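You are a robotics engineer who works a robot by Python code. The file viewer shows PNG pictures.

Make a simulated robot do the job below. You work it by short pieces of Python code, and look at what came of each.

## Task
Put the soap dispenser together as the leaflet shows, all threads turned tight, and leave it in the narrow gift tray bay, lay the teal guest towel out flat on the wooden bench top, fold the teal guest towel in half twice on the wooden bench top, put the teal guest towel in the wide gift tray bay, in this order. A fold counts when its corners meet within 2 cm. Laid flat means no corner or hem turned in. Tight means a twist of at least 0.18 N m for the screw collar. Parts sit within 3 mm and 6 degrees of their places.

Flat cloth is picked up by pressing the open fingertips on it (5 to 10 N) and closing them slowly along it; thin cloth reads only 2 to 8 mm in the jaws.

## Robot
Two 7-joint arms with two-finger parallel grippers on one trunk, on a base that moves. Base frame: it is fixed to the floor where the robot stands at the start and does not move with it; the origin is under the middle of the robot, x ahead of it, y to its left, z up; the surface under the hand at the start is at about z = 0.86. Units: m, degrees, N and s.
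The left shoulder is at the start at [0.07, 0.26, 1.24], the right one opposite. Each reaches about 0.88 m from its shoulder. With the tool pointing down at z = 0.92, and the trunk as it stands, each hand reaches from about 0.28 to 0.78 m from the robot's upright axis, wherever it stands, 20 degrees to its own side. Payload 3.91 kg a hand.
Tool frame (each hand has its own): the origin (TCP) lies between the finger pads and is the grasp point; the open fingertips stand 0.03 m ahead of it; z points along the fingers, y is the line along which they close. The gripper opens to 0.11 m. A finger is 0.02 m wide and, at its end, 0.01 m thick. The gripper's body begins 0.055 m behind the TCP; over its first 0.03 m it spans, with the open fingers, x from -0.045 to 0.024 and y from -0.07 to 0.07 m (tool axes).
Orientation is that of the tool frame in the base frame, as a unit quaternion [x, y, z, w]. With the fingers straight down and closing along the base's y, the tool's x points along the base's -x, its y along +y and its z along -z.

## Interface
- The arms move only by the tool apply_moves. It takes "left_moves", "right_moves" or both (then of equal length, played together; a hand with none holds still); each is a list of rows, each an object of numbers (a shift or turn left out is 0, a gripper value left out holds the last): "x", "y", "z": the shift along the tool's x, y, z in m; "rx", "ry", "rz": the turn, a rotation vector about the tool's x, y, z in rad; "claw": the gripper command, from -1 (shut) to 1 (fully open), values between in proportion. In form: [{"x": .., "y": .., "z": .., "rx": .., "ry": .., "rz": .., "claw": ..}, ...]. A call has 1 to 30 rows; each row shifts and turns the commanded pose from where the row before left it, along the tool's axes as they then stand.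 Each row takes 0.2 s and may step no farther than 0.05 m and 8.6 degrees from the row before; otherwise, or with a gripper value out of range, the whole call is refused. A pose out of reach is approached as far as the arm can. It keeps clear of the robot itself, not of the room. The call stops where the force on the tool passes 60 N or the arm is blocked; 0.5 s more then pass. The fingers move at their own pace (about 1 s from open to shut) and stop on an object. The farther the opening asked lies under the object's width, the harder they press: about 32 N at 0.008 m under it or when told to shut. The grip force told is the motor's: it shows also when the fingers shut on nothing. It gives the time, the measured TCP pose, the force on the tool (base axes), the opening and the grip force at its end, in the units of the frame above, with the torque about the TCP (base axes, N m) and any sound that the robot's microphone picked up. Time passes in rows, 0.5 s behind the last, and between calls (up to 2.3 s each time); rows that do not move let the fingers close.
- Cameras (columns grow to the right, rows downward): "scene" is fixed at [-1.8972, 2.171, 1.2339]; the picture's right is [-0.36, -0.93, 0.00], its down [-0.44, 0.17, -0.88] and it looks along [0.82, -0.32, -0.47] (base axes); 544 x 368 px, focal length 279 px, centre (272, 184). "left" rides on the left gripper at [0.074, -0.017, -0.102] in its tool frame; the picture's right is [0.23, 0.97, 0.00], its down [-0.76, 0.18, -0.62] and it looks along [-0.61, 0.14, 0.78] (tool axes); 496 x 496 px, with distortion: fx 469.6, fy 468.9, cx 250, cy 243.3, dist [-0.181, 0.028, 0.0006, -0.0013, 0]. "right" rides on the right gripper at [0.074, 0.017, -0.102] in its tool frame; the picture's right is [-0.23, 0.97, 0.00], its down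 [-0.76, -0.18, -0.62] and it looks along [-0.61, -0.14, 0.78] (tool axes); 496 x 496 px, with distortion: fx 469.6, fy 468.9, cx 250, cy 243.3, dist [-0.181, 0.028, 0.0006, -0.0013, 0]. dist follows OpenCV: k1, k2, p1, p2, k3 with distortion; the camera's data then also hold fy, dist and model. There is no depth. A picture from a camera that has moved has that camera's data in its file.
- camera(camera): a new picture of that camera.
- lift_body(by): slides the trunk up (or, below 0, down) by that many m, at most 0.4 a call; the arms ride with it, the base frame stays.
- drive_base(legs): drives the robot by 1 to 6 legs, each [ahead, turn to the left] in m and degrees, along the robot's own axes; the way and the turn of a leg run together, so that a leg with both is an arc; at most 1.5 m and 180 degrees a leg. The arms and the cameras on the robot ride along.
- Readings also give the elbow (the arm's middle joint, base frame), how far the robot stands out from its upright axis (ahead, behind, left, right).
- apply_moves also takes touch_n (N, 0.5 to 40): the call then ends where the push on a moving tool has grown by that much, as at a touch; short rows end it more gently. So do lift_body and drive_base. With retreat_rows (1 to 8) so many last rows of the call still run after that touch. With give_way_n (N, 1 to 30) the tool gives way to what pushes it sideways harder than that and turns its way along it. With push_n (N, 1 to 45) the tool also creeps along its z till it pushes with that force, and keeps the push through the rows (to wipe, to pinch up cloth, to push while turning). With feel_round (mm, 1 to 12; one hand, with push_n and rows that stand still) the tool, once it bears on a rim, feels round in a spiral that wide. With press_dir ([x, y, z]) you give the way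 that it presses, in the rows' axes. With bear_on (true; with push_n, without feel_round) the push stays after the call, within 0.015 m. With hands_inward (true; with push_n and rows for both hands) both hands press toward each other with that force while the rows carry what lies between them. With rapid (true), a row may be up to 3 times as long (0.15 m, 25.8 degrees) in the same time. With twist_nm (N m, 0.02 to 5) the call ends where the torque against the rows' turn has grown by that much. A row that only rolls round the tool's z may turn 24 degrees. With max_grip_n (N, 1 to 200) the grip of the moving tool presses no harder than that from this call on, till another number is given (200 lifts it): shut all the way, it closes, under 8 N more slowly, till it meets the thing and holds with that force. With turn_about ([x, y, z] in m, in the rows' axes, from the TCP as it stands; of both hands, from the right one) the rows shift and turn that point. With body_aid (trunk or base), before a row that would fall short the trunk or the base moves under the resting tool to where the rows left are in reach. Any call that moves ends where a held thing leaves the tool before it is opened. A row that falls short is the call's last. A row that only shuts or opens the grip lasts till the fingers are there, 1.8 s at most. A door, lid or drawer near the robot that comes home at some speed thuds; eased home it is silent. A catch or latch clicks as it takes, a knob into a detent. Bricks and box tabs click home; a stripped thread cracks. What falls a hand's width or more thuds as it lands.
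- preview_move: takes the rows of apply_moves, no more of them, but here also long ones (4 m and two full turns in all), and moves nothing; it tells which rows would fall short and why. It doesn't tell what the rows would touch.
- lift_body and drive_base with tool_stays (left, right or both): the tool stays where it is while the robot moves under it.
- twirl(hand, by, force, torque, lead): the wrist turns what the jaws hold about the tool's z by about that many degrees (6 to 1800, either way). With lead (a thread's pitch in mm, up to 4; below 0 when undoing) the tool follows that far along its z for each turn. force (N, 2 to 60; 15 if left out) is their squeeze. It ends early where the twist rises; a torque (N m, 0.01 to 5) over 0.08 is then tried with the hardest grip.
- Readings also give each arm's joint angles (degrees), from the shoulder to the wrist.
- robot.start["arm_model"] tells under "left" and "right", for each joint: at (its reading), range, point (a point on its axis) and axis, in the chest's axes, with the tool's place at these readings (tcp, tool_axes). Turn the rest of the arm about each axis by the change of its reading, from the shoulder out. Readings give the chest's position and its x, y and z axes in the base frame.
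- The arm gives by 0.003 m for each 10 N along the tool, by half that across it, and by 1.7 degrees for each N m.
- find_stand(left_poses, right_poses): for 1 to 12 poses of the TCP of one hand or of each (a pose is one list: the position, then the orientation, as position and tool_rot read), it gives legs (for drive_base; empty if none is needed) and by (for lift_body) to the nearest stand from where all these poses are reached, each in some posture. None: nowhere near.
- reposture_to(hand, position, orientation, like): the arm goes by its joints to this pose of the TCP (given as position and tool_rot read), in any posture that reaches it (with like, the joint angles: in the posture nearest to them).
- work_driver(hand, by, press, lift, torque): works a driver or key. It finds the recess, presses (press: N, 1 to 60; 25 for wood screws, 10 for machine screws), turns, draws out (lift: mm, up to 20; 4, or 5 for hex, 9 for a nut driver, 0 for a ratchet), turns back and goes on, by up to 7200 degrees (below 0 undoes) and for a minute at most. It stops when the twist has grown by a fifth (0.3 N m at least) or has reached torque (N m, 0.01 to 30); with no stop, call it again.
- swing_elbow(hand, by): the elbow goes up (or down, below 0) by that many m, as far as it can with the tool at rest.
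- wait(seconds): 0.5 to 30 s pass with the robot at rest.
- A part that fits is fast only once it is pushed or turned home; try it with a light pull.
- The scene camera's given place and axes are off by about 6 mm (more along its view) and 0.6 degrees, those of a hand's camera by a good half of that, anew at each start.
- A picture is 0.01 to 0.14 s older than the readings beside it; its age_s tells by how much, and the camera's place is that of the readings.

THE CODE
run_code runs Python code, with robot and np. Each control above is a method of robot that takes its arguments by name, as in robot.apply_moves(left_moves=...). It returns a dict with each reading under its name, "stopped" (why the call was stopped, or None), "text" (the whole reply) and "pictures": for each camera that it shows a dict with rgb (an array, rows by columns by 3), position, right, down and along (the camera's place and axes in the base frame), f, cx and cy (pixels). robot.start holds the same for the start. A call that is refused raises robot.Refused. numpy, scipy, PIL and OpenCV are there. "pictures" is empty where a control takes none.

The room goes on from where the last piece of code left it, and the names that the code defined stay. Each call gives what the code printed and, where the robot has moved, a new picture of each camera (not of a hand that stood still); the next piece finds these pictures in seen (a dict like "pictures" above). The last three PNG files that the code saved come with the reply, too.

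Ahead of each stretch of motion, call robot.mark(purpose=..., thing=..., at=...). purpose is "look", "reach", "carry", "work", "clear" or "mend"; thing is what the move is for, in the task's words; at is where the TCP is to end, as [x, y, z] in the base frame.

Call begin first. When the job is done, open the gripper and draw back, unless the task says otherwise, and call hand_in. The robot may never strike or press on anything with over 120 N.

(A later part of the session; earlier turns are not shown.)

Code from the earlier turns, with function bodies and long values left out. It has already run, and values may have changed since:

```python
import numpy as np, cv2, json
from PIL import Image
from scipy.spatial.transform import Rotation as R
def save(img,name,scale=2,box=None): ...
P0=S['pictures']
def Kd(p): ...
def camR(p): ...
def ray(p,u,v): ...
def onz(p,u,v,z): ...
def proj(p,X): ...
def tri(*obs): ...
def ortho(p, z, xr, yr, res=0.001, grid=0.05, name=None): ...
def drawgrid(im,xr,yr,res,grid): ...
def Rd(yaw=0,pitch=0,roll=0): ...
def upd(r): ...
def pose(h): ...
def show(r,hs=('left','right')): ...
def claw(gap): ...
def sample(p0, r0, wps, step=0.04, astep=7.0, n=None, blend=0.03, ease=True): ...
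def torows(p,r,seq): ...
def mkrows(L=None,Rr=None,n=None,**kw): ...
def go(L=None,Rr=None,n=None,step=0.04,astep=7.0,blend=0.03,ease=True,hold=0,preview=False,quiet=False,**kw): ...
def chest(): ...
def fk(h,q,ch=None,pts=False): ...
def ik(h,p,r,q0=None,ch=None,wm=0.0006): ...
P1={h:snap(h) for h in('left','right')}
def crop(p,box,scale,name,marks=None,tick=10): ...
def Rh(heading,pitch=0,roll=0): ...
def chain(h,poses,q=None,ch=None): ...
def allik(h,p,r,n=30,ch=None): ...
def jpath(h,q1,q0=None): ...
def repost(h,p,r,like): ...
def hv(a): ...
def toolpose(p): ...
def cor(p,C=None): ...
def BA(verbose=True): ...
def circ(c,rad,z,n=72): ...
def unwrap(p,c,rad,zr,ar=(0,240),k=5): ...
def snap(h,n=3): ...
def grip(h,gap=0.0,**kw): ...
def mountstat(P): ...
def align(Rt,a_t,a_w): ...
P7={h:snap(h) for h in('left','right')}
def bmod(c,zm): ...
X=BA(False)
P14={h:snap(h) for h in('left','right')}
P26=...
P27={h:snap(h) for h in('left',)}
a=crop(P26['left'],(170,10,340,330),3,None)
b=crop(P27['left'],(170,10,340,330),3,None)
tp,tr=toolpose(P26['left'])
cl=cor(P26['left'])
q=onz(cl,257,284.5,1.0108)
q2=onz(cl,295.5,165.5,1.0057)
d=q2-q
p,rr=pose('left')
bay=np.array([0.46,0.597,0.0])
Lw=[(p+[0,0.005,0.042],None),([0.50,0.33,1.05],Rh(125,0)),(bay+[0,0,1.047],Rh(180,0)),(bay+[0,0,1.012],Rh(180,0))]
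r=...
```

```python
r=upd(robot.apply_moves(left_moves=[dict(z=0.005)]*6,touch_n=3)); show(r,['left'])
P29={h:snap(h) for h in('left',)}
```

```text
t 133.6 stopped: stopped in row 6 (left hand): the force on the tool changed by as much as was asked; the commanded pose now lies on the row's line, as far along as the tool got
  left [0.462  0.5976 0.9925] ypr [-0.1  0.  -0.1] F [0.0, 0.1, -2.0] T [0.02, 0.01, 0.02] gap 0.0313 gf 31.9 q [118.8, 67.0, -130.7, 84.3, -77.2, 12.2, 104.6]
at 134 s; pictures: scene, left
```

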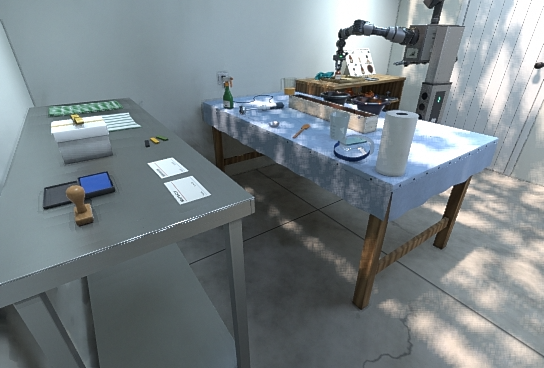

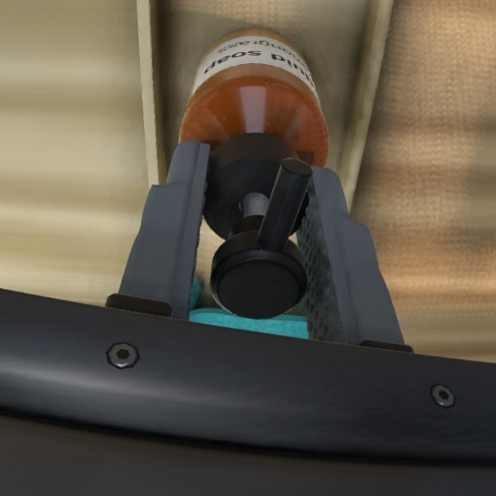

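```python
robot.mark(purpose='clear',thing='soap dispenser',at=[0.462,0.598,1.08])
r=upd(robot.apply_moves(left_moves=[dict(z=0.001),dict(claw=claw(0.06))]))
p,rr=pose('left')
Lw=[(p+[0,0,0.09],None,0.11),([0.555,0.615,1.085],Rd(0,3),0.11)]
r=go(Lw,preview=True)
if 'every row' in r['text']:
    robot.mark(purpose='reach',thing='teal guest towel',at=[0.555,0.615,1.085])
    r=go(Lw,step=0.035); print(r['left_elbow'])
    P30={h:snap(h) for h in('left',)}
    crop(P30['left'],(60,20,440,340),3,'l.png',tick=20)
    crop(snap('scene'),(295,50,385,95),12,'s.png')
```

```text
6 rows: every row is in reach
t 136.4 stopped: None
  left [0.5517 0.6153 1.0876] ypr [-0.1  2.9  0. ] F [-0.1, 0.1, 0.1] T [-0.02, 0.0, 0.02] gap 0.1101 gf 0.1 q [120.9, 48.5, -138.6, 54.2, -79.0, 30.3, 90.6]
[0.3121, 0.5316, 1.3545]
at 136 s; pictures: scene, left, l.png, s.png
```

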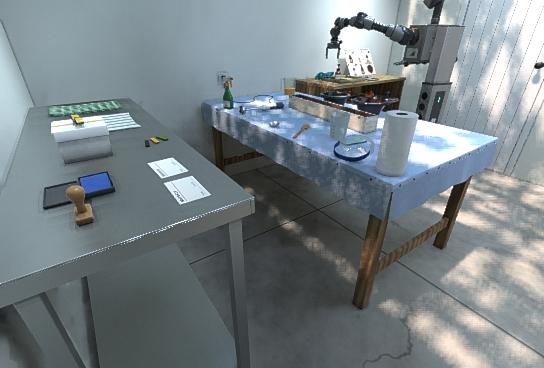

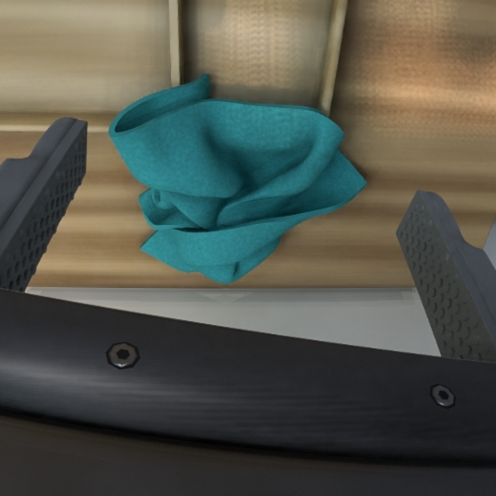

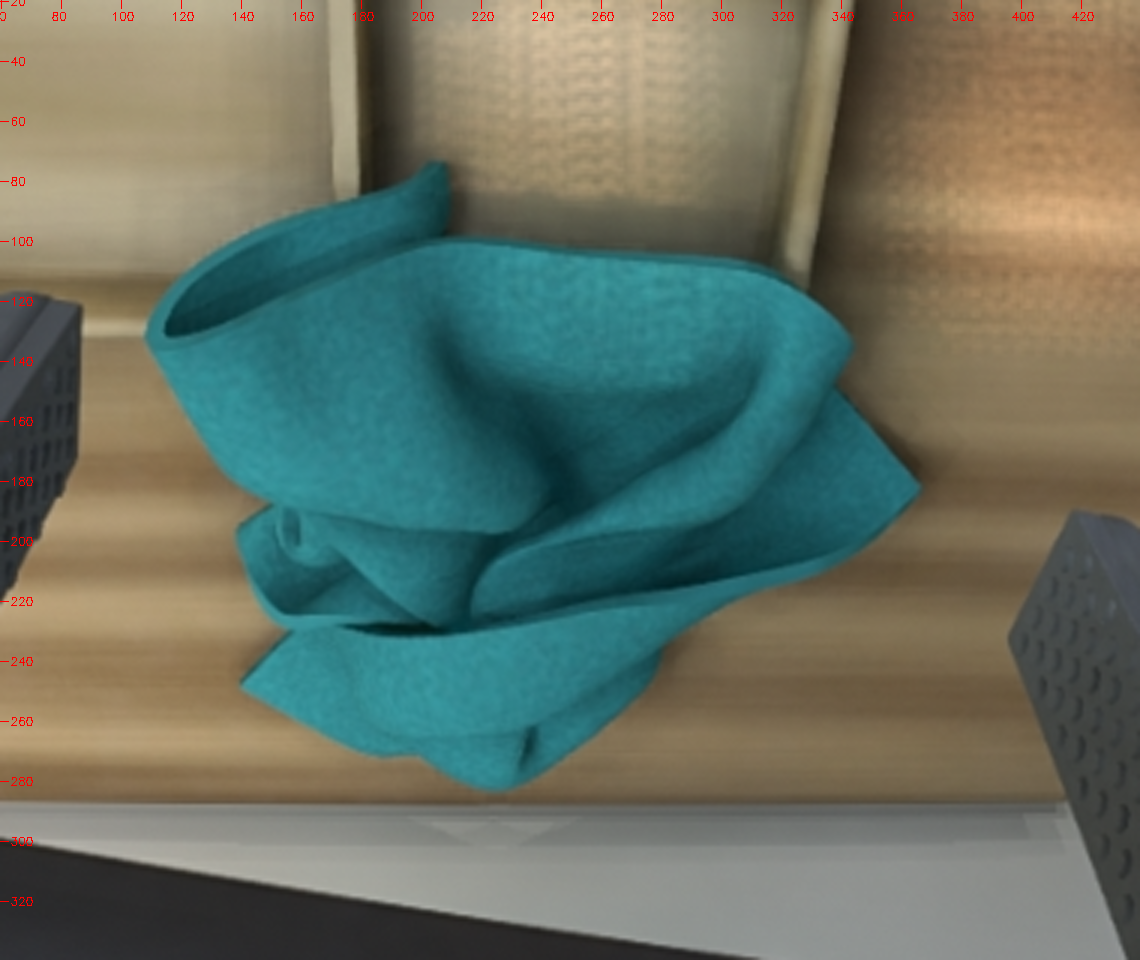

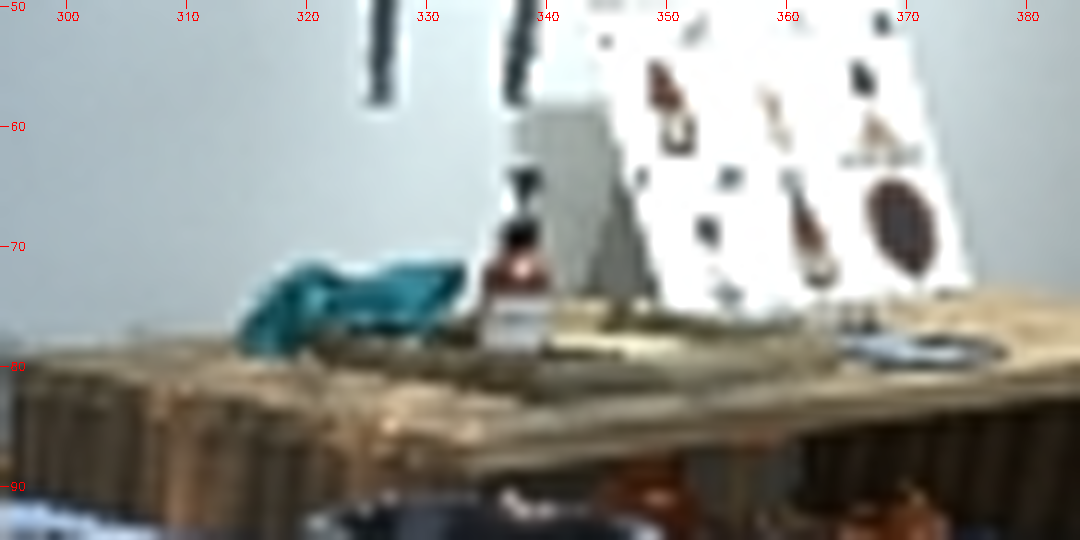

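```python
c0=cor(P0['left']);c30=cor(P30['left'])
crop(P0['left'],(215,240,400,355),6,'l.png')
def enh(p):
    q=dict(p); g=p['rgb'][...,1].astype(np.float32); q['rgb']=np.clip((p['rgb'].astype(np.float32)/255)**0.7*255*1.1,0,255).astype(np.uint8); return q
crop(enh(snap('left',8)),(95,60,380,295),4.2,'l2.png')
for nm,a,b in [('A',(285,254),(206.5,73.5)),('B',(387.5,313.5),(366,182)),('bend1',(228.5,304),(109,132)),('bend2',(375,292),(343,135)),('hem',(292,273),(205,99))]:
    print(nm,tri((c0,*a),(c30,*b)))
print('C',onz(c30,140,248,0.865),'back edge',onz(c30,60,287,0.862),onz(c30,410,287,0.862))
```

```text
A (array([0.59507249, 0.58913954, 0.8723366 ]), [0.0, 0.0])
B (array([0.65349579, 0.72888369, 0.87404813]), [0.0003, 0.0003])
bend1 (array([0.62115708, 0.5376208 , 0.92988109]), [0.0004, 0.0004])
bend2 (array([0.61070927, 0.69146215, 0.8892398 ]), [0.0003, 0.0003])
hem (array([0.60100883, 0.59390965, 0.89592905]), [0.0031, 0.0031])
C [0.77659489 0.55567105 0.865     ] back edge [0.85522972 0.47493353 0.862     ] [0.7702135  0.82740355 0.862     ]
at 136 s; pictures: l.png, l2.png
```

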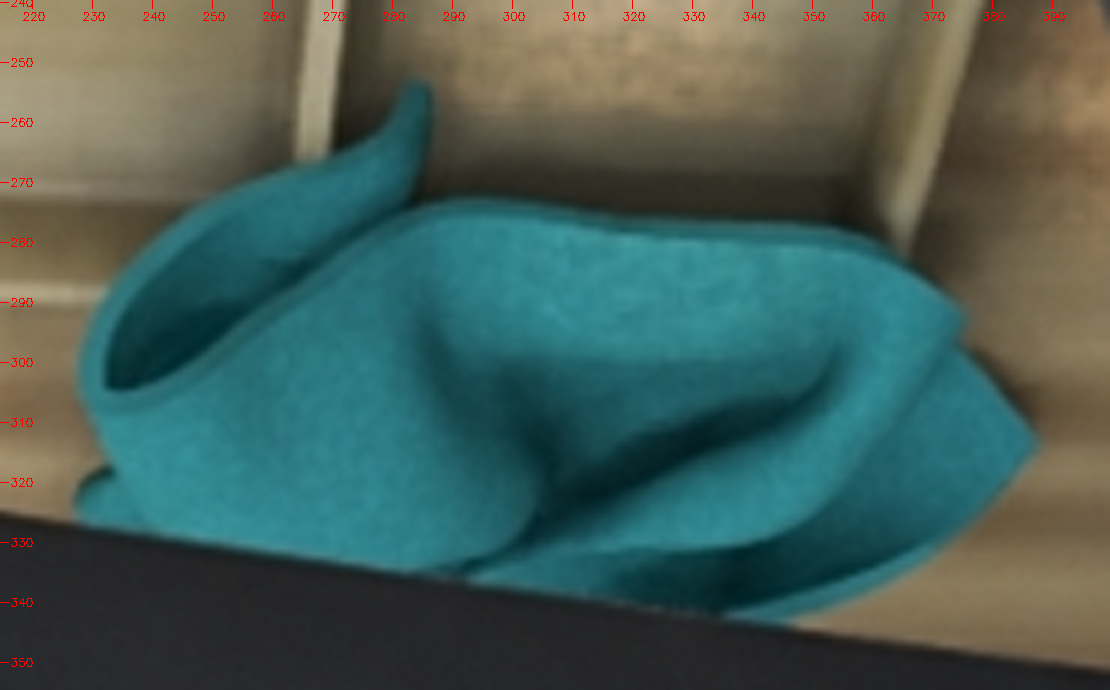

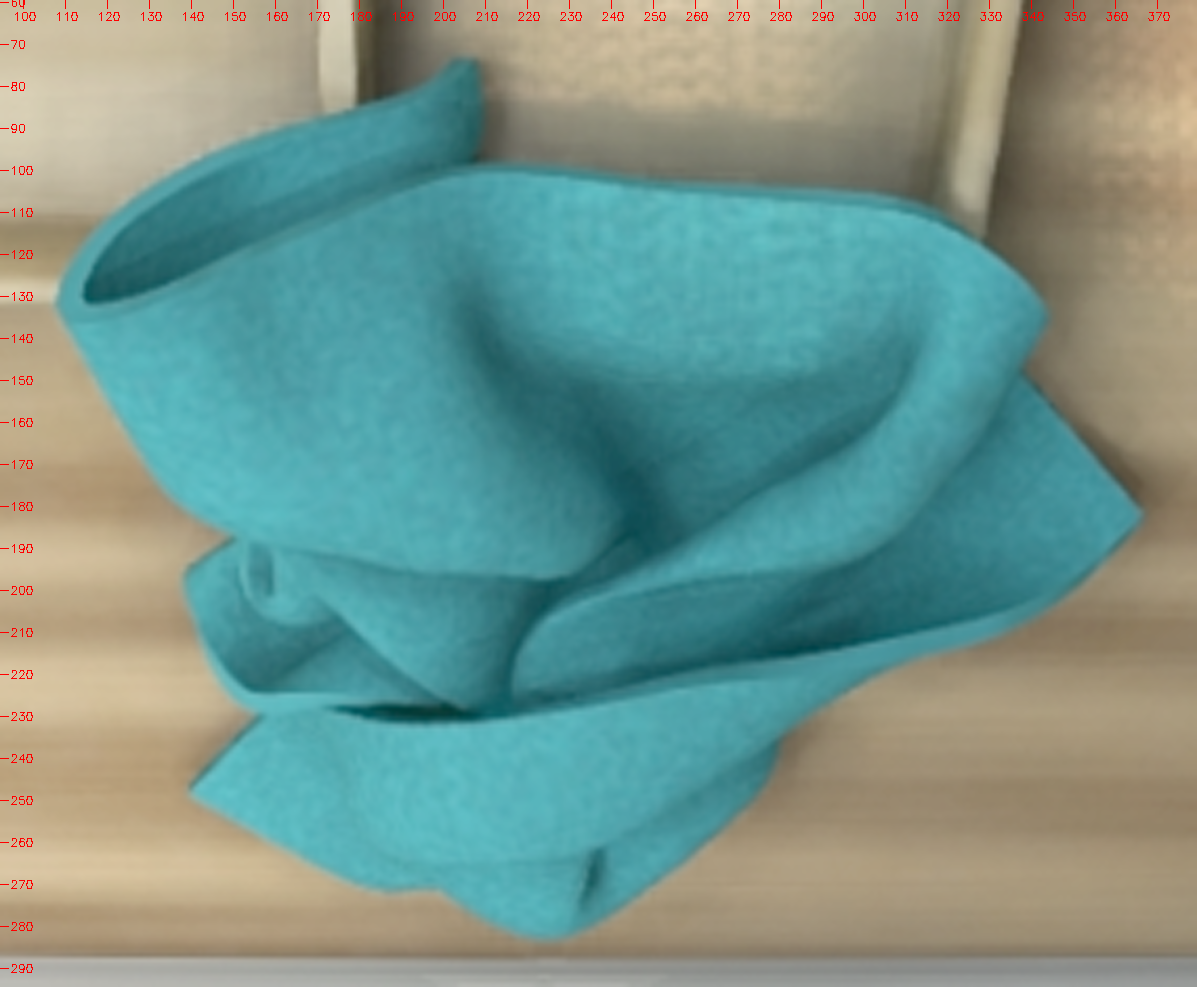

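```python
U=hv(14);V=hv(104)
def uv(u,v,z=0.): return u*U+v*V+np.array([0,0,z])
def touv(p): return np.round([p@U,p@V,p[2]],4)
c=cor(P14['left'])
for z in (0.1,0.15,0.2,0.25,0.3,0.35):
    print(z,[np.round(np.linalg.norm(onz(c,u,v,z)[:2]),3) for u,v in [(415,186),(412,212),(395,240),(377,253),(274,280),(245,267),(226,250)]])
crop(P14['left'],(180,150,440,330),4,'l.png')
print('front edge',[touv(onz(cor(p),u,v,0.862)) for p,u,v in [(P0['right'],0,113),(P0['right'],180,0),(P1['left'],0,85),(P1['left'],140,0),(P14['left'],496,160),(P14['left'],110,290)]])
print('right edge',[touv(onz(cor(p),u,v,0.862)) for p,u,v in [(P0['right'],0,130),(P0['right'],185,342),(P7['left'],462,290),(P7['left'],185,82)]])
print('leaflet',touv(X['leaf']),touv(onz(cor(P1['right']),99,148,0.865)),'parts tray',[touv(onz(cor(P1['left']),u,v,0.871)) for u,v in[(58,104),(203,291)]])
c0_,C0_=chest(); ch=(c0_+[0.105,0,0],C0_)
Bp=np.array([0.657,0.708,0.895])
for yaw in (-80,10,100,-170):
    for lean in (0,10):
        print(yaw,lean,ik('left',Bp,R.from_rotvec(np.radians(lean)*hv(10))*Rd(yaw),None,ch))
```

```text
0.1 [np.float64(0.289), np.float64(0.317), np.float64(0.339), np.float64(0.34), np.float64(0.372), np.float64(0.352), np.float64(0.329)]
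0.15 [np.float64(0.267), np.float64(0.286), np.float64(0.299), np.float64(0.297), np.float64(0.327), np.float64(0.313), np.float64(0.296)]
0.2 [np.float64(0.249), np.float64(0.257), np.float64(0.262), np.float64(0.255), np.float64(0.282), np.float64(0.275), np.float64(0.267)]
0.25 [np.float64(0.235), np.float64(0.233), np.float64(0.226), np.float64(0.214), np.float64(0.239), np.float64(0.24), np.float64(0.241)]
0.3 [np.float64(0.226), np.float64(0.214), np.float64(0.194), np.float64(0.176), np.float64(0.197), np.float64(0.209), np.float64(0.219)]
0.35 [np.float64(0.224), np.float64(0.201), np.float64(0.168), np.float64(0.142), np.float64(0.159), np.float64(0.183), np.float64(0.205)]
front edge [array([ 0.4143, -0.3771,  0.862 ]), array([ 0.4146, -0.1609,  0.862 ]), array([ 0.4148, -0.0204,  0.862 ]), array([0.4161, 0.1223, 0.862 ]), array([ 0.4103, -0.224 ,  0.862 ]), array([0.4223, 0.0904, 0.862 ])]
right edge [array([ 0.4285, -0.3906,  0.862 ]), array([ 0.7967, -0.3937,  0.862 ]), array([ 0.4172, -0.3871,  0.862 ]), array([ 0.8169, -0.3898,  0.862 ])]
leaflet [0.7459 0.0928 0.8652] [ 0.7448 -0.3239  0.865 ] parts tray [array([0.4526, 0.0195, 0.871 ]), array([0.6909, 0.0241, 0.871 ])]
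-80 0 (array([  84.,   42., -147.,   17.,  -52.,   53.,    8.]), 0.0059, 2.3)
-80 10 (array([  84.,   39., -147.,   17.,  -57.,   44.,    7.]), 0.0009, 0.3)
10 0 (array([  84.,   42., -147.,   17.,  -52.,   53.,   98.]), 0.0059, 2.3)
10 10 (array([  84.,   39., -147.,   17.,  -57.,   44.,   97.]), 0.0009, 0.3)
100 0 (array([  81.,   41., -133.,    9.,  -65.,   45.,  172.]), 0.013, 4.3)
100 10 (array([  81.,   38., -129.,    9.,  -68.,   32.,  172.]), 0.0064, 2.2)
-170 0 (array([  84.,   42., -147.,   17.,  -52.,   53.,  -82.]), 0.0059, 2.3)
-170 10 (array([  84.,   39., -147.,   17.,  -57.,   44.,  -83.]), 0.0009, 0.3)
at 136 s; pictures: l.png
```

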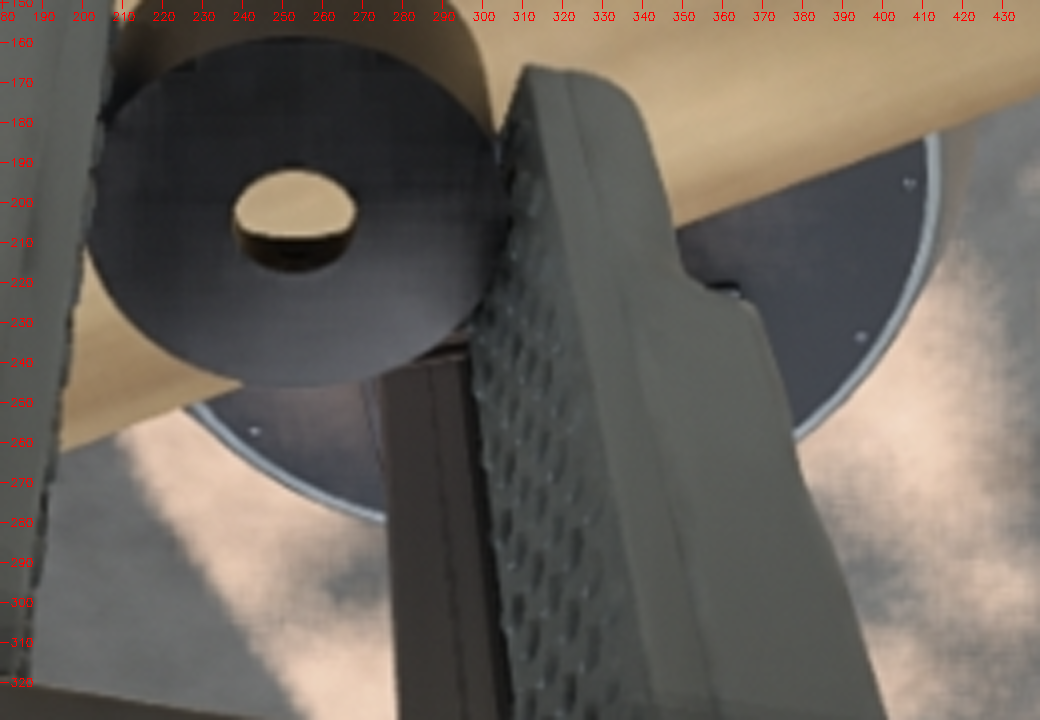

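```python
for dz in (-0.06,-0.1,-0.14):
    print(dz,ik('left',Bp+[0,-0.005,0],R.from_rotvec(np.radians(10)*hv(10))*Rd(-80),None,(c0_+[0.1,0,dz],C0_)))
robot.mark(purpose='reach',thing='teal guest towel',at=[0.655,0.615,1.087])
r=upd(robot.drive_base(legs=[[0.10,0]])); show(r); print(r['robot x, y, heading'],r['chest position'])
P31={h:snap(h) for h in('left',)}
crop(enh(P31['left']),(60,0,440,260),3,'l.png',tick=20)
```

```text
-0.06 (array([  92.,   39., -147.,   19.,  -66.,   42.,    1.]), 0.0007, 0.3)
-0.1 (array([  97.,   39., -147.,   20.,  -72.,   41.,   -3.]), 0.0015, 0.6)
-0.14 (array([ 102.,   39., -147.,   21.,  -76.,   39.,   -6.]), 0.0032, 1.2)
t 138.1 stopped: None
  left [0.6549 0.6154 1.0865] ypr [-0.2  2.9  0. ] F [-1.6, 0.6, 0.2] T [0.01, -0.02, 0.02] gap 0.1101 gf 0.0 q [120.9, 48.5, -138.6, 54.1, -78.9, 30.2, 90.6]
  right [ 0.57   -0.101   1.0016] ypr [-118.6  -78.2    1.7] F [0.2, -0.1, -0.2] T [-0.03, -0.02, 0.01] gap 0.0852 gf 0.1 q [42.5, 52.9, -70.9, 128.1, -4.8, -15.4, -122.5]
[0.1041, -0.0003, -0.0] [0.1008, -0.0004, 1.2376]
at 138 s; pictures: scene, right, left, l.png
```

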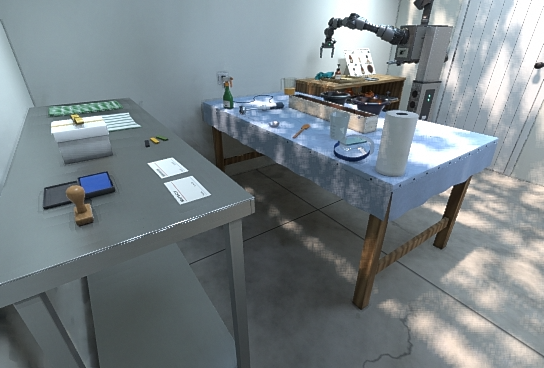

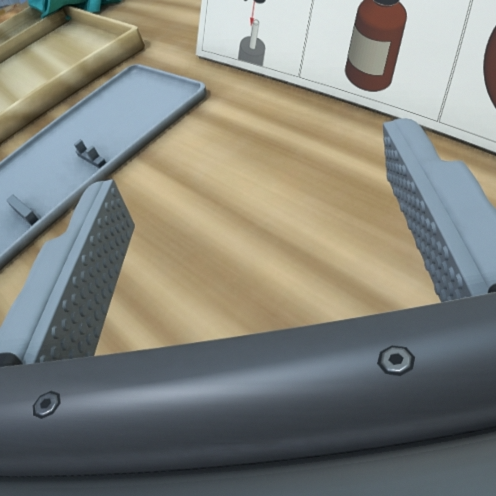

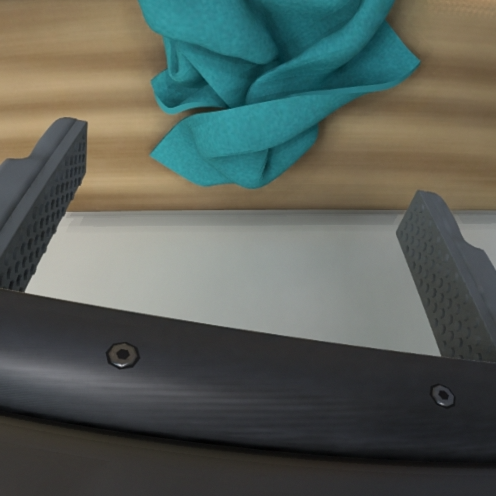

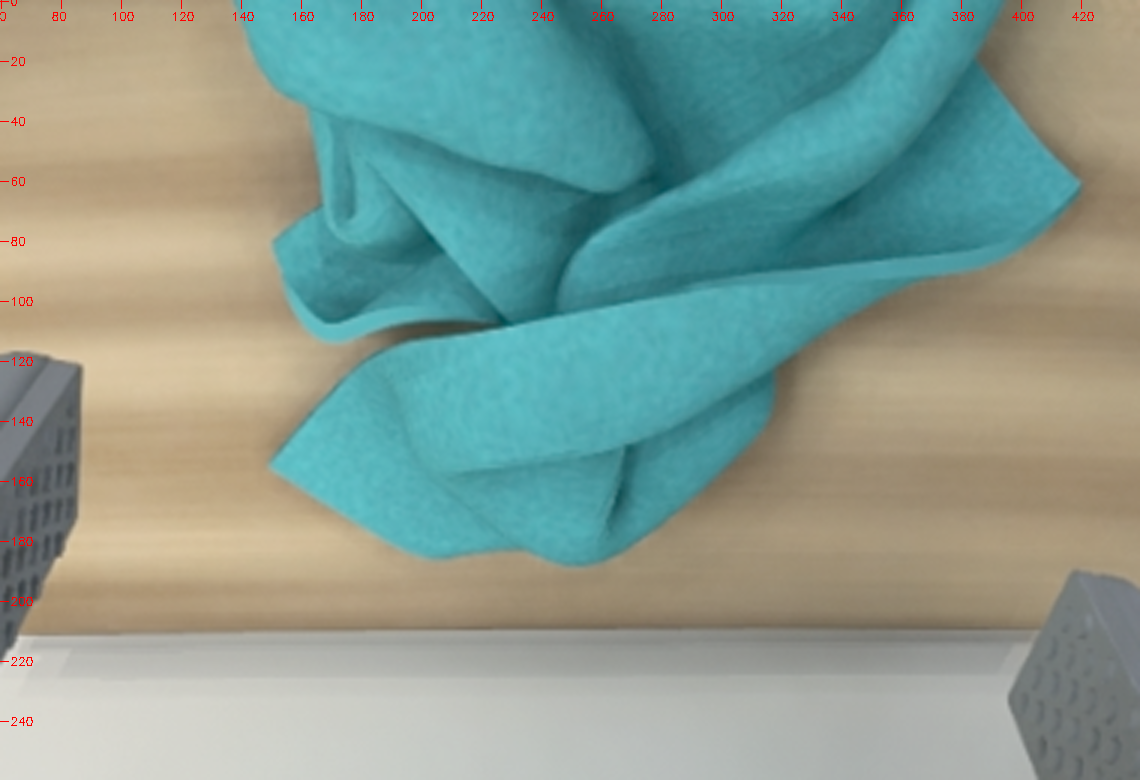

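```python
c31=cor(P31['left'])
print('B',tri((c0,387.5,313.5),(c30,366,182),(c31,419.7,61.5)))
print('C',tri((c30,139.5,247.5),(c31,149,154.5)))
print('D',tri((c30,138,197.5),(c31,150,81)))
def curve3d(pa,A,pb,B):
    A=np.array(A,float);B=np.array(B,float)
    t=np.r_[0,np.cumsum(np.linalg.norm(np.diff(B,axis=0),axis=1))];tt=np.linspace(0,t[-1],200)
    Bd=np.stack([np.interp(tt,t,B[:,0]),np.interp(tt,t,B[:,1])],1); out=[]
    for a in A:
        best=min((tri((pa,*a),(pb,*b)) for b in Bd),key=lambda s:s[1][0]); out.append(best[0])
    return np.array(out)
H=curve3d(c30,[(366,182),(355,194),(340,205),(320,211),(290,217),(260,221),(230,227),(200,231),(175,229),(158,229),(139.5,247.5)],c31,[(419.7,61.5),(405,76),(390,86),(360,88),(320,92),(290,95),(230,108),(195,113),(180,121),(149,154.5)])
print(np.round(H,3),'len',np.linalg.norm(np.diff(H,axis=0),axis=1).sum())
H2=curve3d(c30,[(366,182),(355,169),(345,157),(338,148)],c31,[(419.7,61.5),(402,42),(385,20),(375,8)]);print(np.round(H2,3))
a=ortho(c30,0.868,(0.57,0.80),(0.52,0.78),0.0004,0.02);b=ortho(c31,0.868,(0.57,0.80),(0.52,0.78),0.0004,0.02)
Image.fromarray(np.hstack([a,b])).save('o.png')
```

```text
B (array([0.65495235, 0.73004456, 0.87228804]), [0.0003, 0.0006, 0.0004])
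C (array([0.78584334, 0.55382429, 0.85477724]), [0.0001, 0.0001])
D (array([0.7151146 , 0.5504103 , 0.86917884]), [0.0001, 0.0001])
[[0.659 0.732 0.865]
 [0.667 0.724 0.875]
 [0.675 0.712 0.883]
 [0.675 0.694 0.897]
 [0.679 0.67  0.905]
 [0.686 0.649 0.908]
 [0.694 0.627 0.912]
 [0.706 0.606 0.909]
 [0.722 0.586 0.893]
 [0.762 0.569 0.851]
 [0.786 0.554 0.855]] len 0.2693186615912872
[[0.654 0.729 0.873]
 [0.649 0.719 0.865]
 [0.643 0.709 0.861]
 [0.638 0.701 0.858]]
at 138 s; pictures: o.png
```

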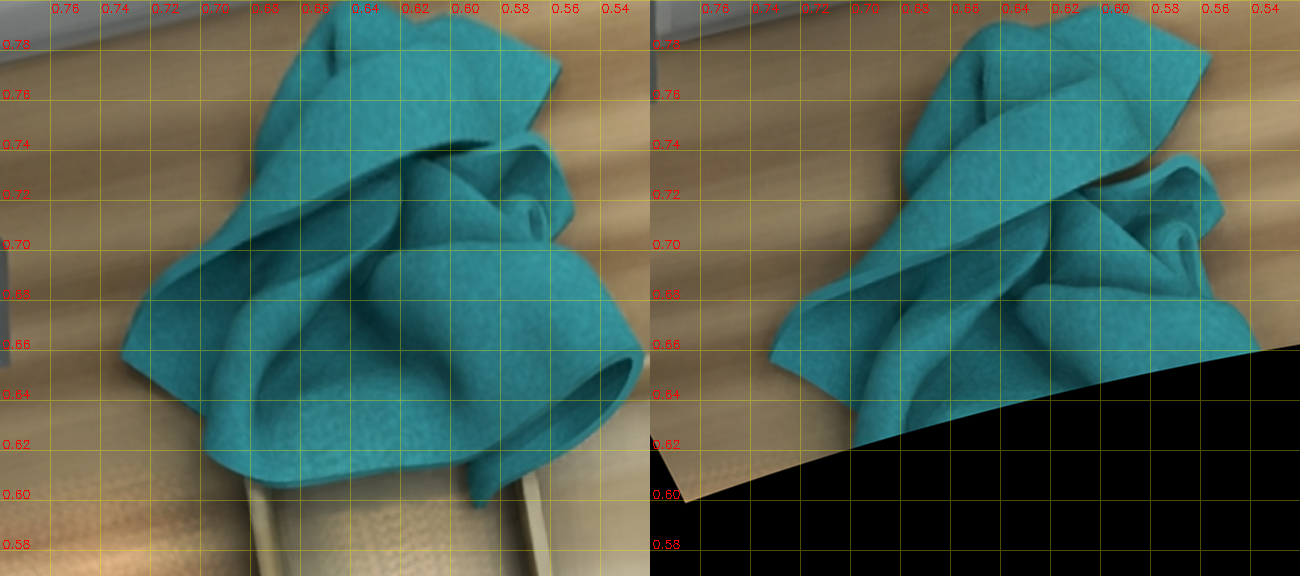

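```python
tipB=np.array([0.660,0.715,0.862])
for lean in (12,16,20):
  for hd in (82,75):
    Rb=Rh(hd,lean); tcp=tipB-0.029*Rb.apply([0,0,1])
    print(lean,hd,ik('left',tcp,Rb))
Rb=Rh(80,16); zt=Rb.apply([0,0,1]); tcp=tipB-0.029*zt
Lw=[(tcp+[0,-0.01,0.09],Rb,0.055),(tcp+[0,0,0.035],Rb,0.052),(tcp-[0,0,0.005],Rb,0.052)]
go(Lw,preview=True);
```

```text
12 82 (array([  86.,   43., -137.,   24.,  -58.,   31.,  -12.]), 0.0, 0.0)
12 75 (array([  86.,   45., -130.,   26.,  -60.,   25.,  -22.]), 0.0, 0.0)
16 82 (array([  86.,   46., -122.,   29.,  -63.,   13.,  -16.]), 0.0, 0.0)
16 75 (array([  86.,   49., -116.,   34.,  -64.,    7.,  -24.]), 0.0, 0.0)
20 82 (array([  87.,   49., -118.,   38.,  -63.,    3.,  -13.]), 0.0, 0.0)
20 75 (array([  86.,   52., -115.,   43.,  -62.,   -1.,  -20.]), 0.0, 0.0)
18 rows: every row is in reach
at 138 s; pictures: scene
```

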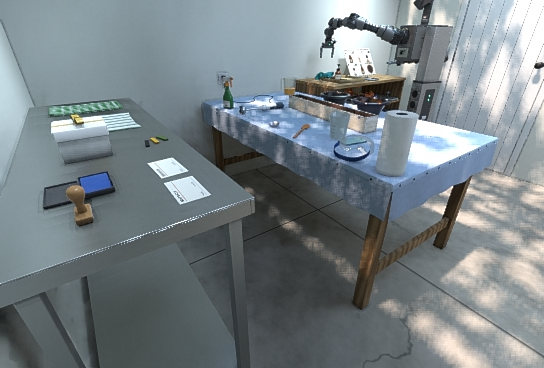

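```python
tipB=np.array([0.660,0.717,0.8645])
Rb=Rh(80,14); zt=Rb.apply([0,0,1]); tcp=tipB-0.029*zt
robot.mark(purpose='reach',thing='teal guest towel',at=tcp.tolist())
Lw=[(tcp+[0,-0.012,0.09],Rb,0.055),(tcp+[0,0,0.03],Rb,0.052)]
r=go(Lw); print(r['left_elbow'])
P32={h:snap(h) for h in('left',)}
tp,tr=toolpose(P32['left']); cl=cor(P32['left'])
def foot(tp,tr,gap,dz=0):
    return np.array([tp+tr.apply([x,s*y,0.029])-[0,0,dz] for s in(-1,1) for y in(gap/2,gap/2+0.01) for x in np.linspace(-0.01,0.01,7)])
crop(enh(P32['left']),(100,40,420,330),3.5,'l.png',proj(cl,foot(tp,tr,0.052,0.03)),tick=20);print(tp,tcp)
```

```text
t 142.0 stopped: None
  left [0.6609 0.708  0.9215] ypr [-99.9 -13.9  -0.1] F [0.1, 0.1, -0.3] T [-0.02, 0.0, 0.01] gap 0.052 gf 0.0 q [90.1, 46.8, -125.8, 30.7, -64.8, 17.1, -18.5]
[0.4504, 0.5159, 1.2257]
[0.66039355 0.70796166 0.91983587] [0.65878173 0.71009085 0.89263858]
at 142 s; pictures: scene, left, l.png
```

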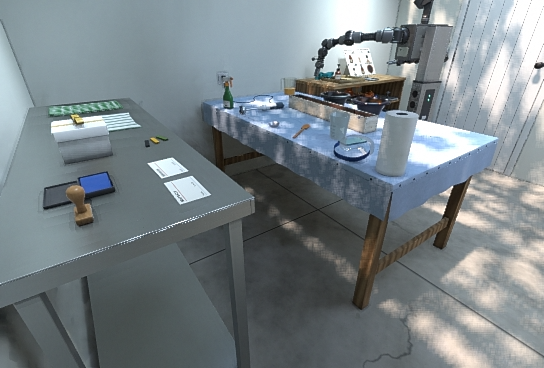

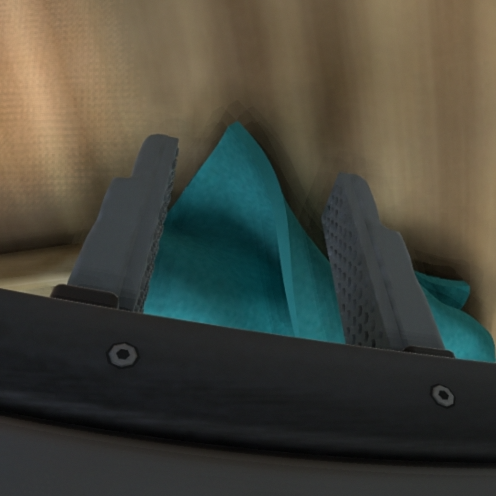

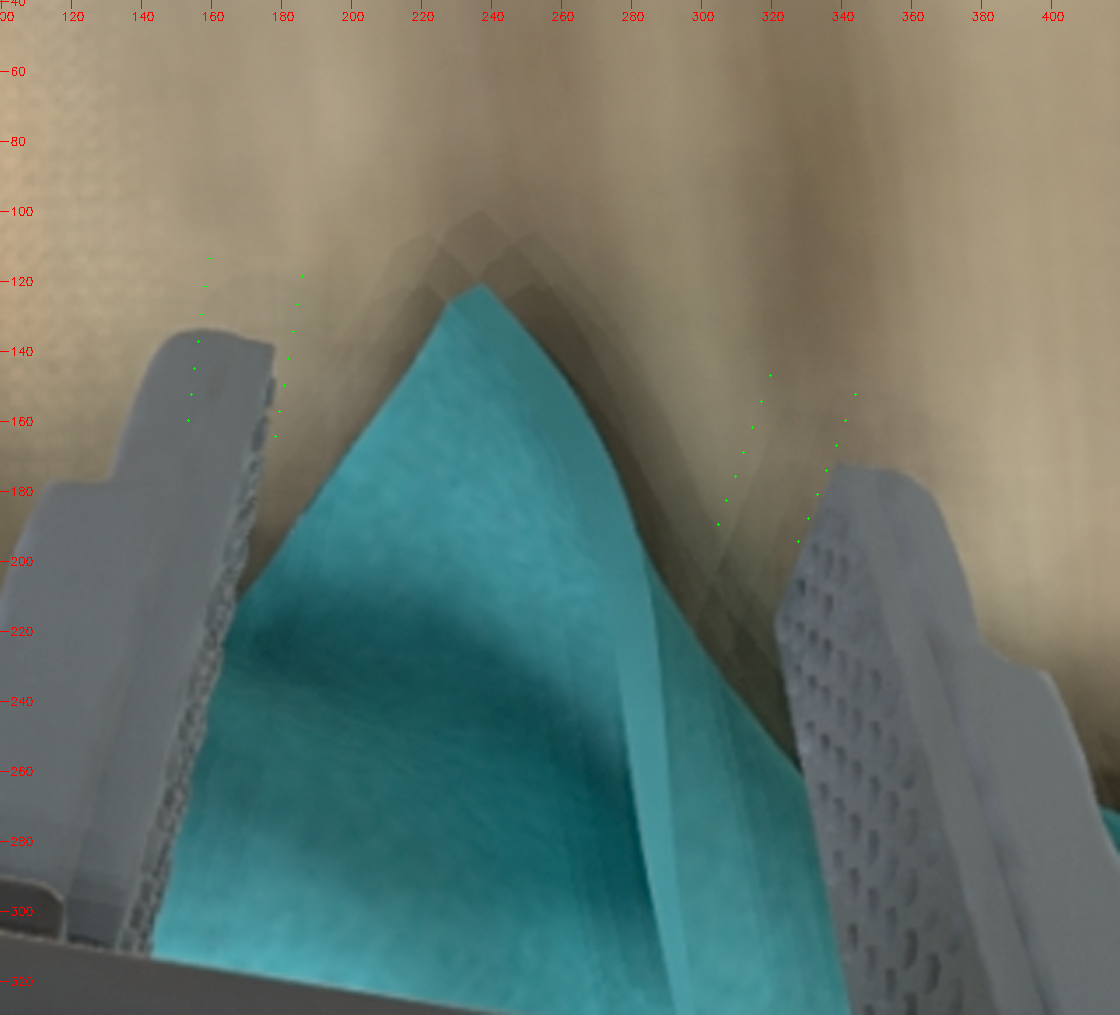

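```python
Bt,e=tri((c30,366,182),(c31,419.7,61.5),(cl,235,122)); print(Bt,e)
p,rr=pose('left')
sh=rr.apply([0,-0.003,0])-0.002*hv(80)
r=go([(p+sh-[0,0,0.018],None)],n=2)
p,rr=pose('left')
r=go([(p-[0,0,0.018],None)],n=4,ease=False,touch_n=4)
P33={h:snap(h) for h in('left',)}
crop(enh(P33['left']),(100,40,420,330),3,'l.png',tick=20)
```

```text
[0.65528757 0.72988487 0.87203012] [0.0005, 0.0007, 0.0005]
t 142.7 stopped: None
  left [0.6572 0.706  0.9046] ypr [-99.8 -13.9  -0.1] F [0.3, 0.5, -0.2] T [0.05, -0.02, 0.01] gap 0.052 gf 0.1 q [88.1, 47.2, -124.6, 31.7, -63.2, 16.0, -17.3]
t 144.2 stopped: stopped in row 4 (left hand): the force on the tool changed by as much as was asked; the commanded pose now lies on the row's line, as far along as the tool got
  left [0.6576 0.7061 0.8906] ypr [-99.9 -14.   -0.1] F [0.9, 0.5, -0.6] T [-0.01, -0.04, 0.03] gap 0.0519 gf 0.1 q [86.0, 46.4, -124.6, 29.9, -61.8, 17.0, -17.2]
at 144 s; pictures: scene, left, l.png
```

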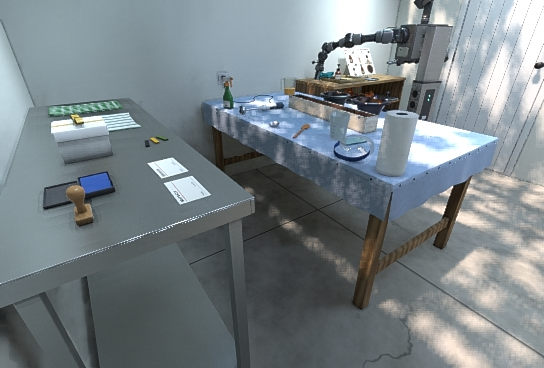

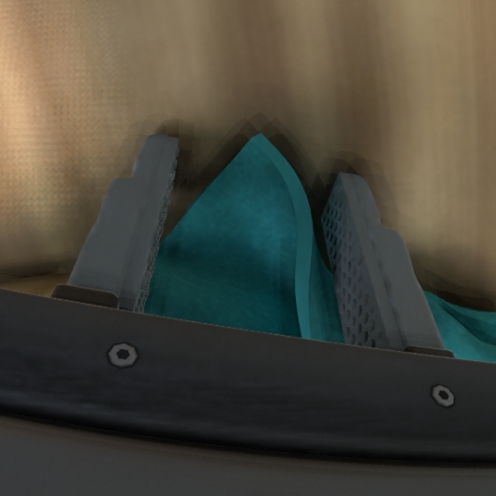

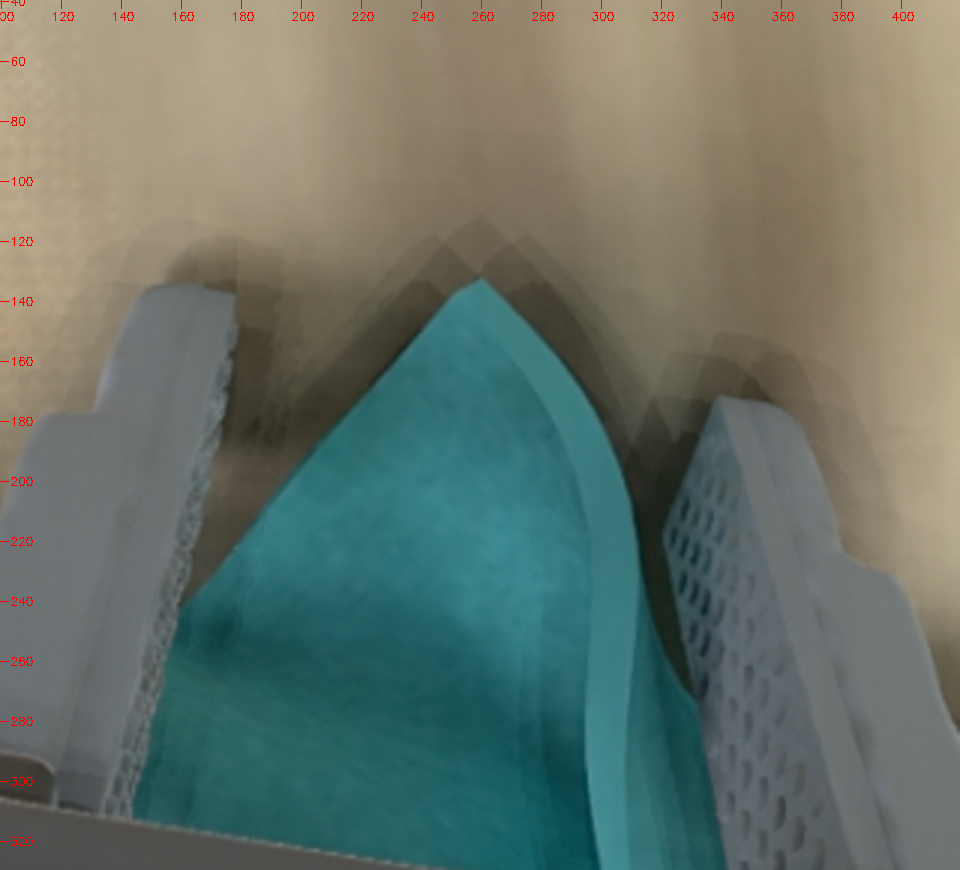

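```python
rows=[dict(claw=claw(g)) for g in np.linspace(0.044,0.0,7)]+[dict(x=0.0)]*2
r=upd(robot.apply_moves(left_moves=rows,push_n=3)); show(r,['left'])
P34={h:snap(h) for h in('left',)}
crop(enh(P34['left']),(100,40,420,330),3,'l.png',tick=20)
```

```text
t 147.3 stopped: None
  left [0.6562 0.7074 0.8913] ypr [-100.   -13.9   -0. ] F [-1.5, 0.0, 3.9] T [0.02, 0.04, -0.01] gap 0.003 gf 24.8 q [86.0, 46.5, -124.5, 29.9, -61.8, 16.8, -17.2]
at 147 s; pictures: scene, left, l.png
```

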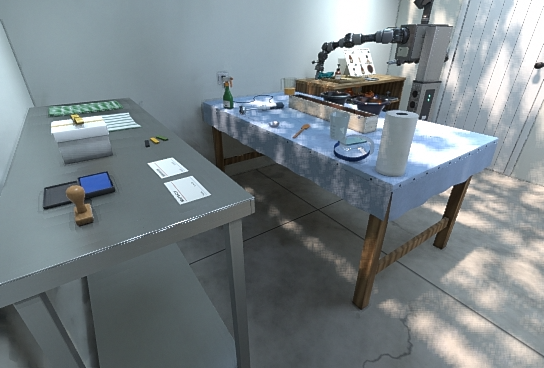

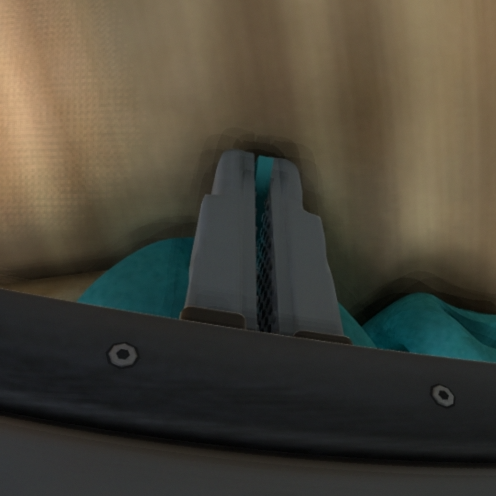

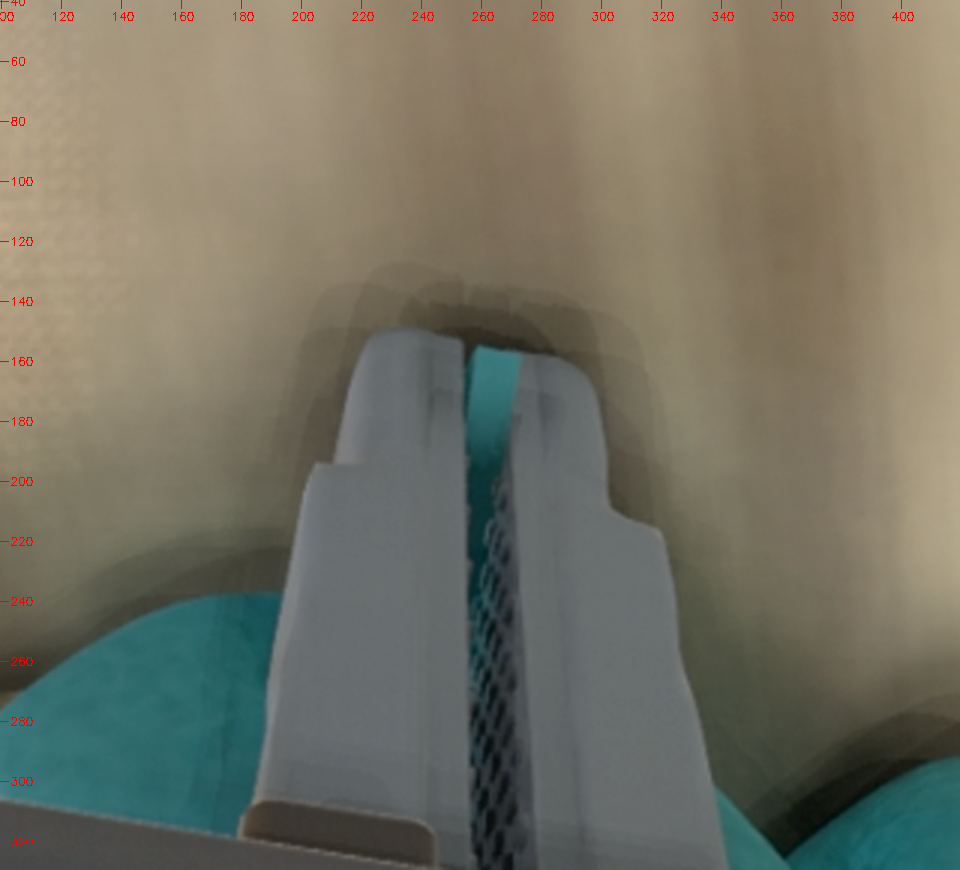

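```python
p,rr=pose('left')
Lw=[(p+[0,-0.012,0.09],Rh(76,22)),([0.645,0.63,1.15],Rh(55,52)),([0.63,0.57,1.33],Rh(30,82))]
Lw2=[([0.61,0.28,1.345],Rh(0,86)),([0.60,0.07,1.31],Rh(-20,86))]
go(Lw+Lw2,preview=True)
q=chain('left',[('w',w[0],w[1]) for w in Lw+Lw2])
Rw=[([0.50,-0.15,1.06],Rh(60,90),0.085)]
go(None,Rw,preview=True)
robot.mark(purpose='carry',thing='teal guest towel',at=[0.60,0.07,1.31])
r=go(Lw,step=0.035); print(r['left_elbow'])
crop(snap('scene'),(290,0,400,100),9,'s.png')
```

```text
27 rows: left hand would fall short: row 20, 21, 22 (row 20: joint 3, 4 at its end (1 is at the shoulder); short by 0.029 m and 3.0 degrees; another posture of the arm reaches the last pose; with body_aid the robot looks for a place from which the rows are in reach)
left w [  99.   56. -115.   53.  -73.   -6.  -16.] 0.0 0.0 elbow [0.41 0.56 1.27] j5 [0.63 0.61 1.23] j6 [0.64 0.63 1.16]
left w [ 132.   62. -132.  101.  -81.  -35.   -2.] 0.0 0.0 elbow [0.33 0.58 1.36] j5 [0.55 0.49 1.34] j6 [0.56 0.51 1.27]
left w [132.  78. -99. 122. -78. -52. -34.] 0.0 0.0 elbow [0.26 0.62 1.31] j5 [0.42 0.48 1.41] j6 [0.47 0.48 1.35]
left w [ 166.   31. -147.  144.  -49.  -52.    7.] 0.0075 1.2 elbow [0.28 0.44 1.56] j5 [0.38 0.28 1.43] j6 [0.43 0.28 1.37]
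left w [ 155.   -3. -131.  143.  -66.  -60.   45.] 0.0 0.0 elbow [0.35 0.22 1.58] j5 [0.37 0.1  1.37] j6 [0.42 0.13 1.32]
4 rows: every row is in reach
t 150.8 stopped: None
  left [0.6312 0.5697 1.3283] ypr [-148.9  -81.8    1.1] F [-0.1, -0.4, -1.9] T [-0.03, 0.1, 0.08] gap 0.003 gf 25.3 q [146.3, 76.9, -116.3, 122.6, -74.3, -51.2, -31.7]
[0.2477, 0.6239, 1.332]
at 151 s; pictures: scene, left, s.png
```

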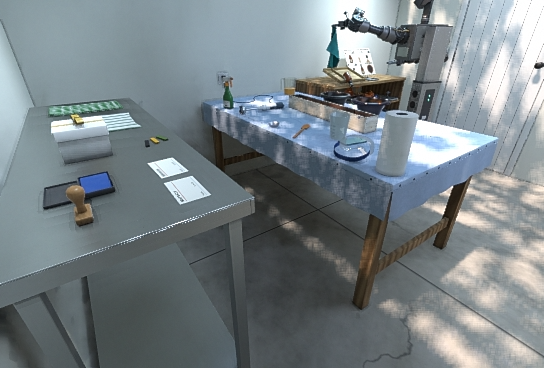

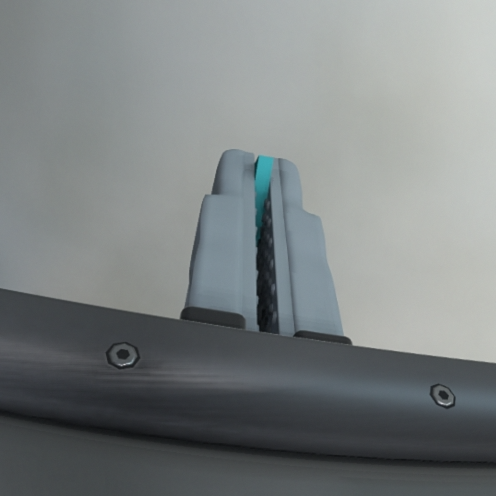

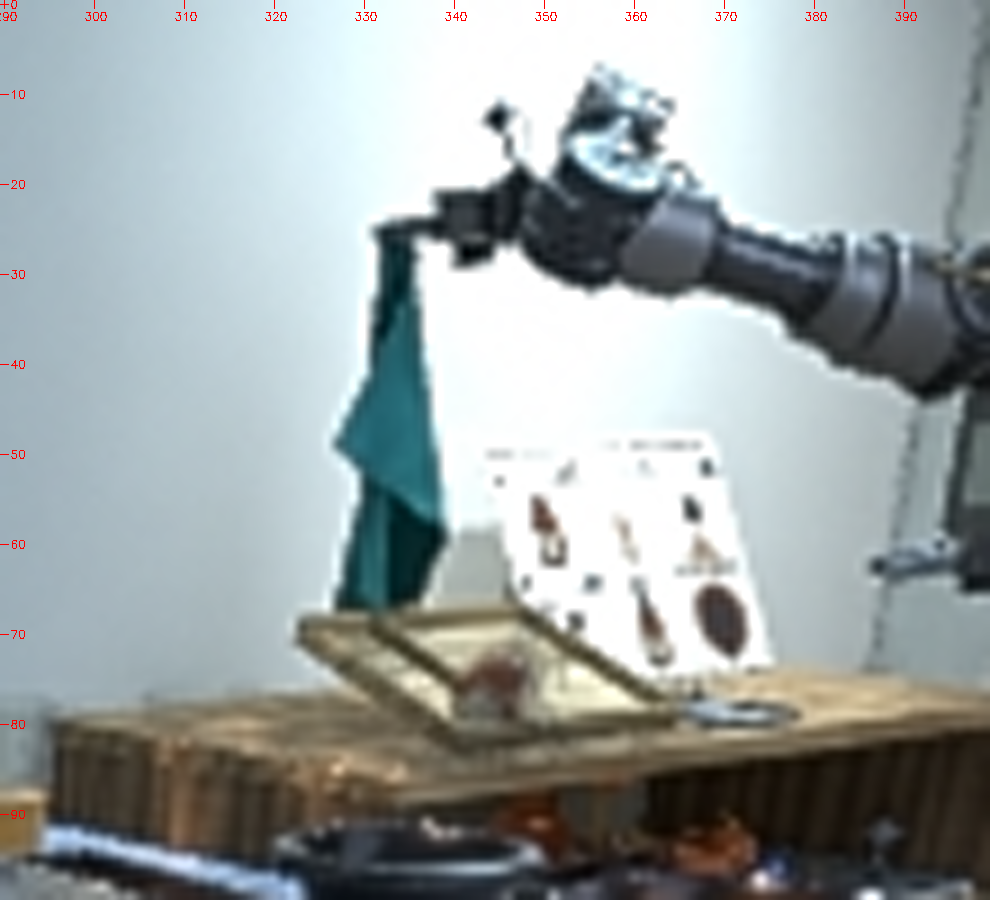

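```python
PS=snap('scene',16); crop(PS,(310,35,380,90),16,'s.png',tick=5)
P35={h:snap(h,6) for h in('right',)}
crop(enh(P35['right']),(0,0,260,200),4.4,'r.png',tick=20)
```

```text
at 155 s; pictures: s.png, r.png
```

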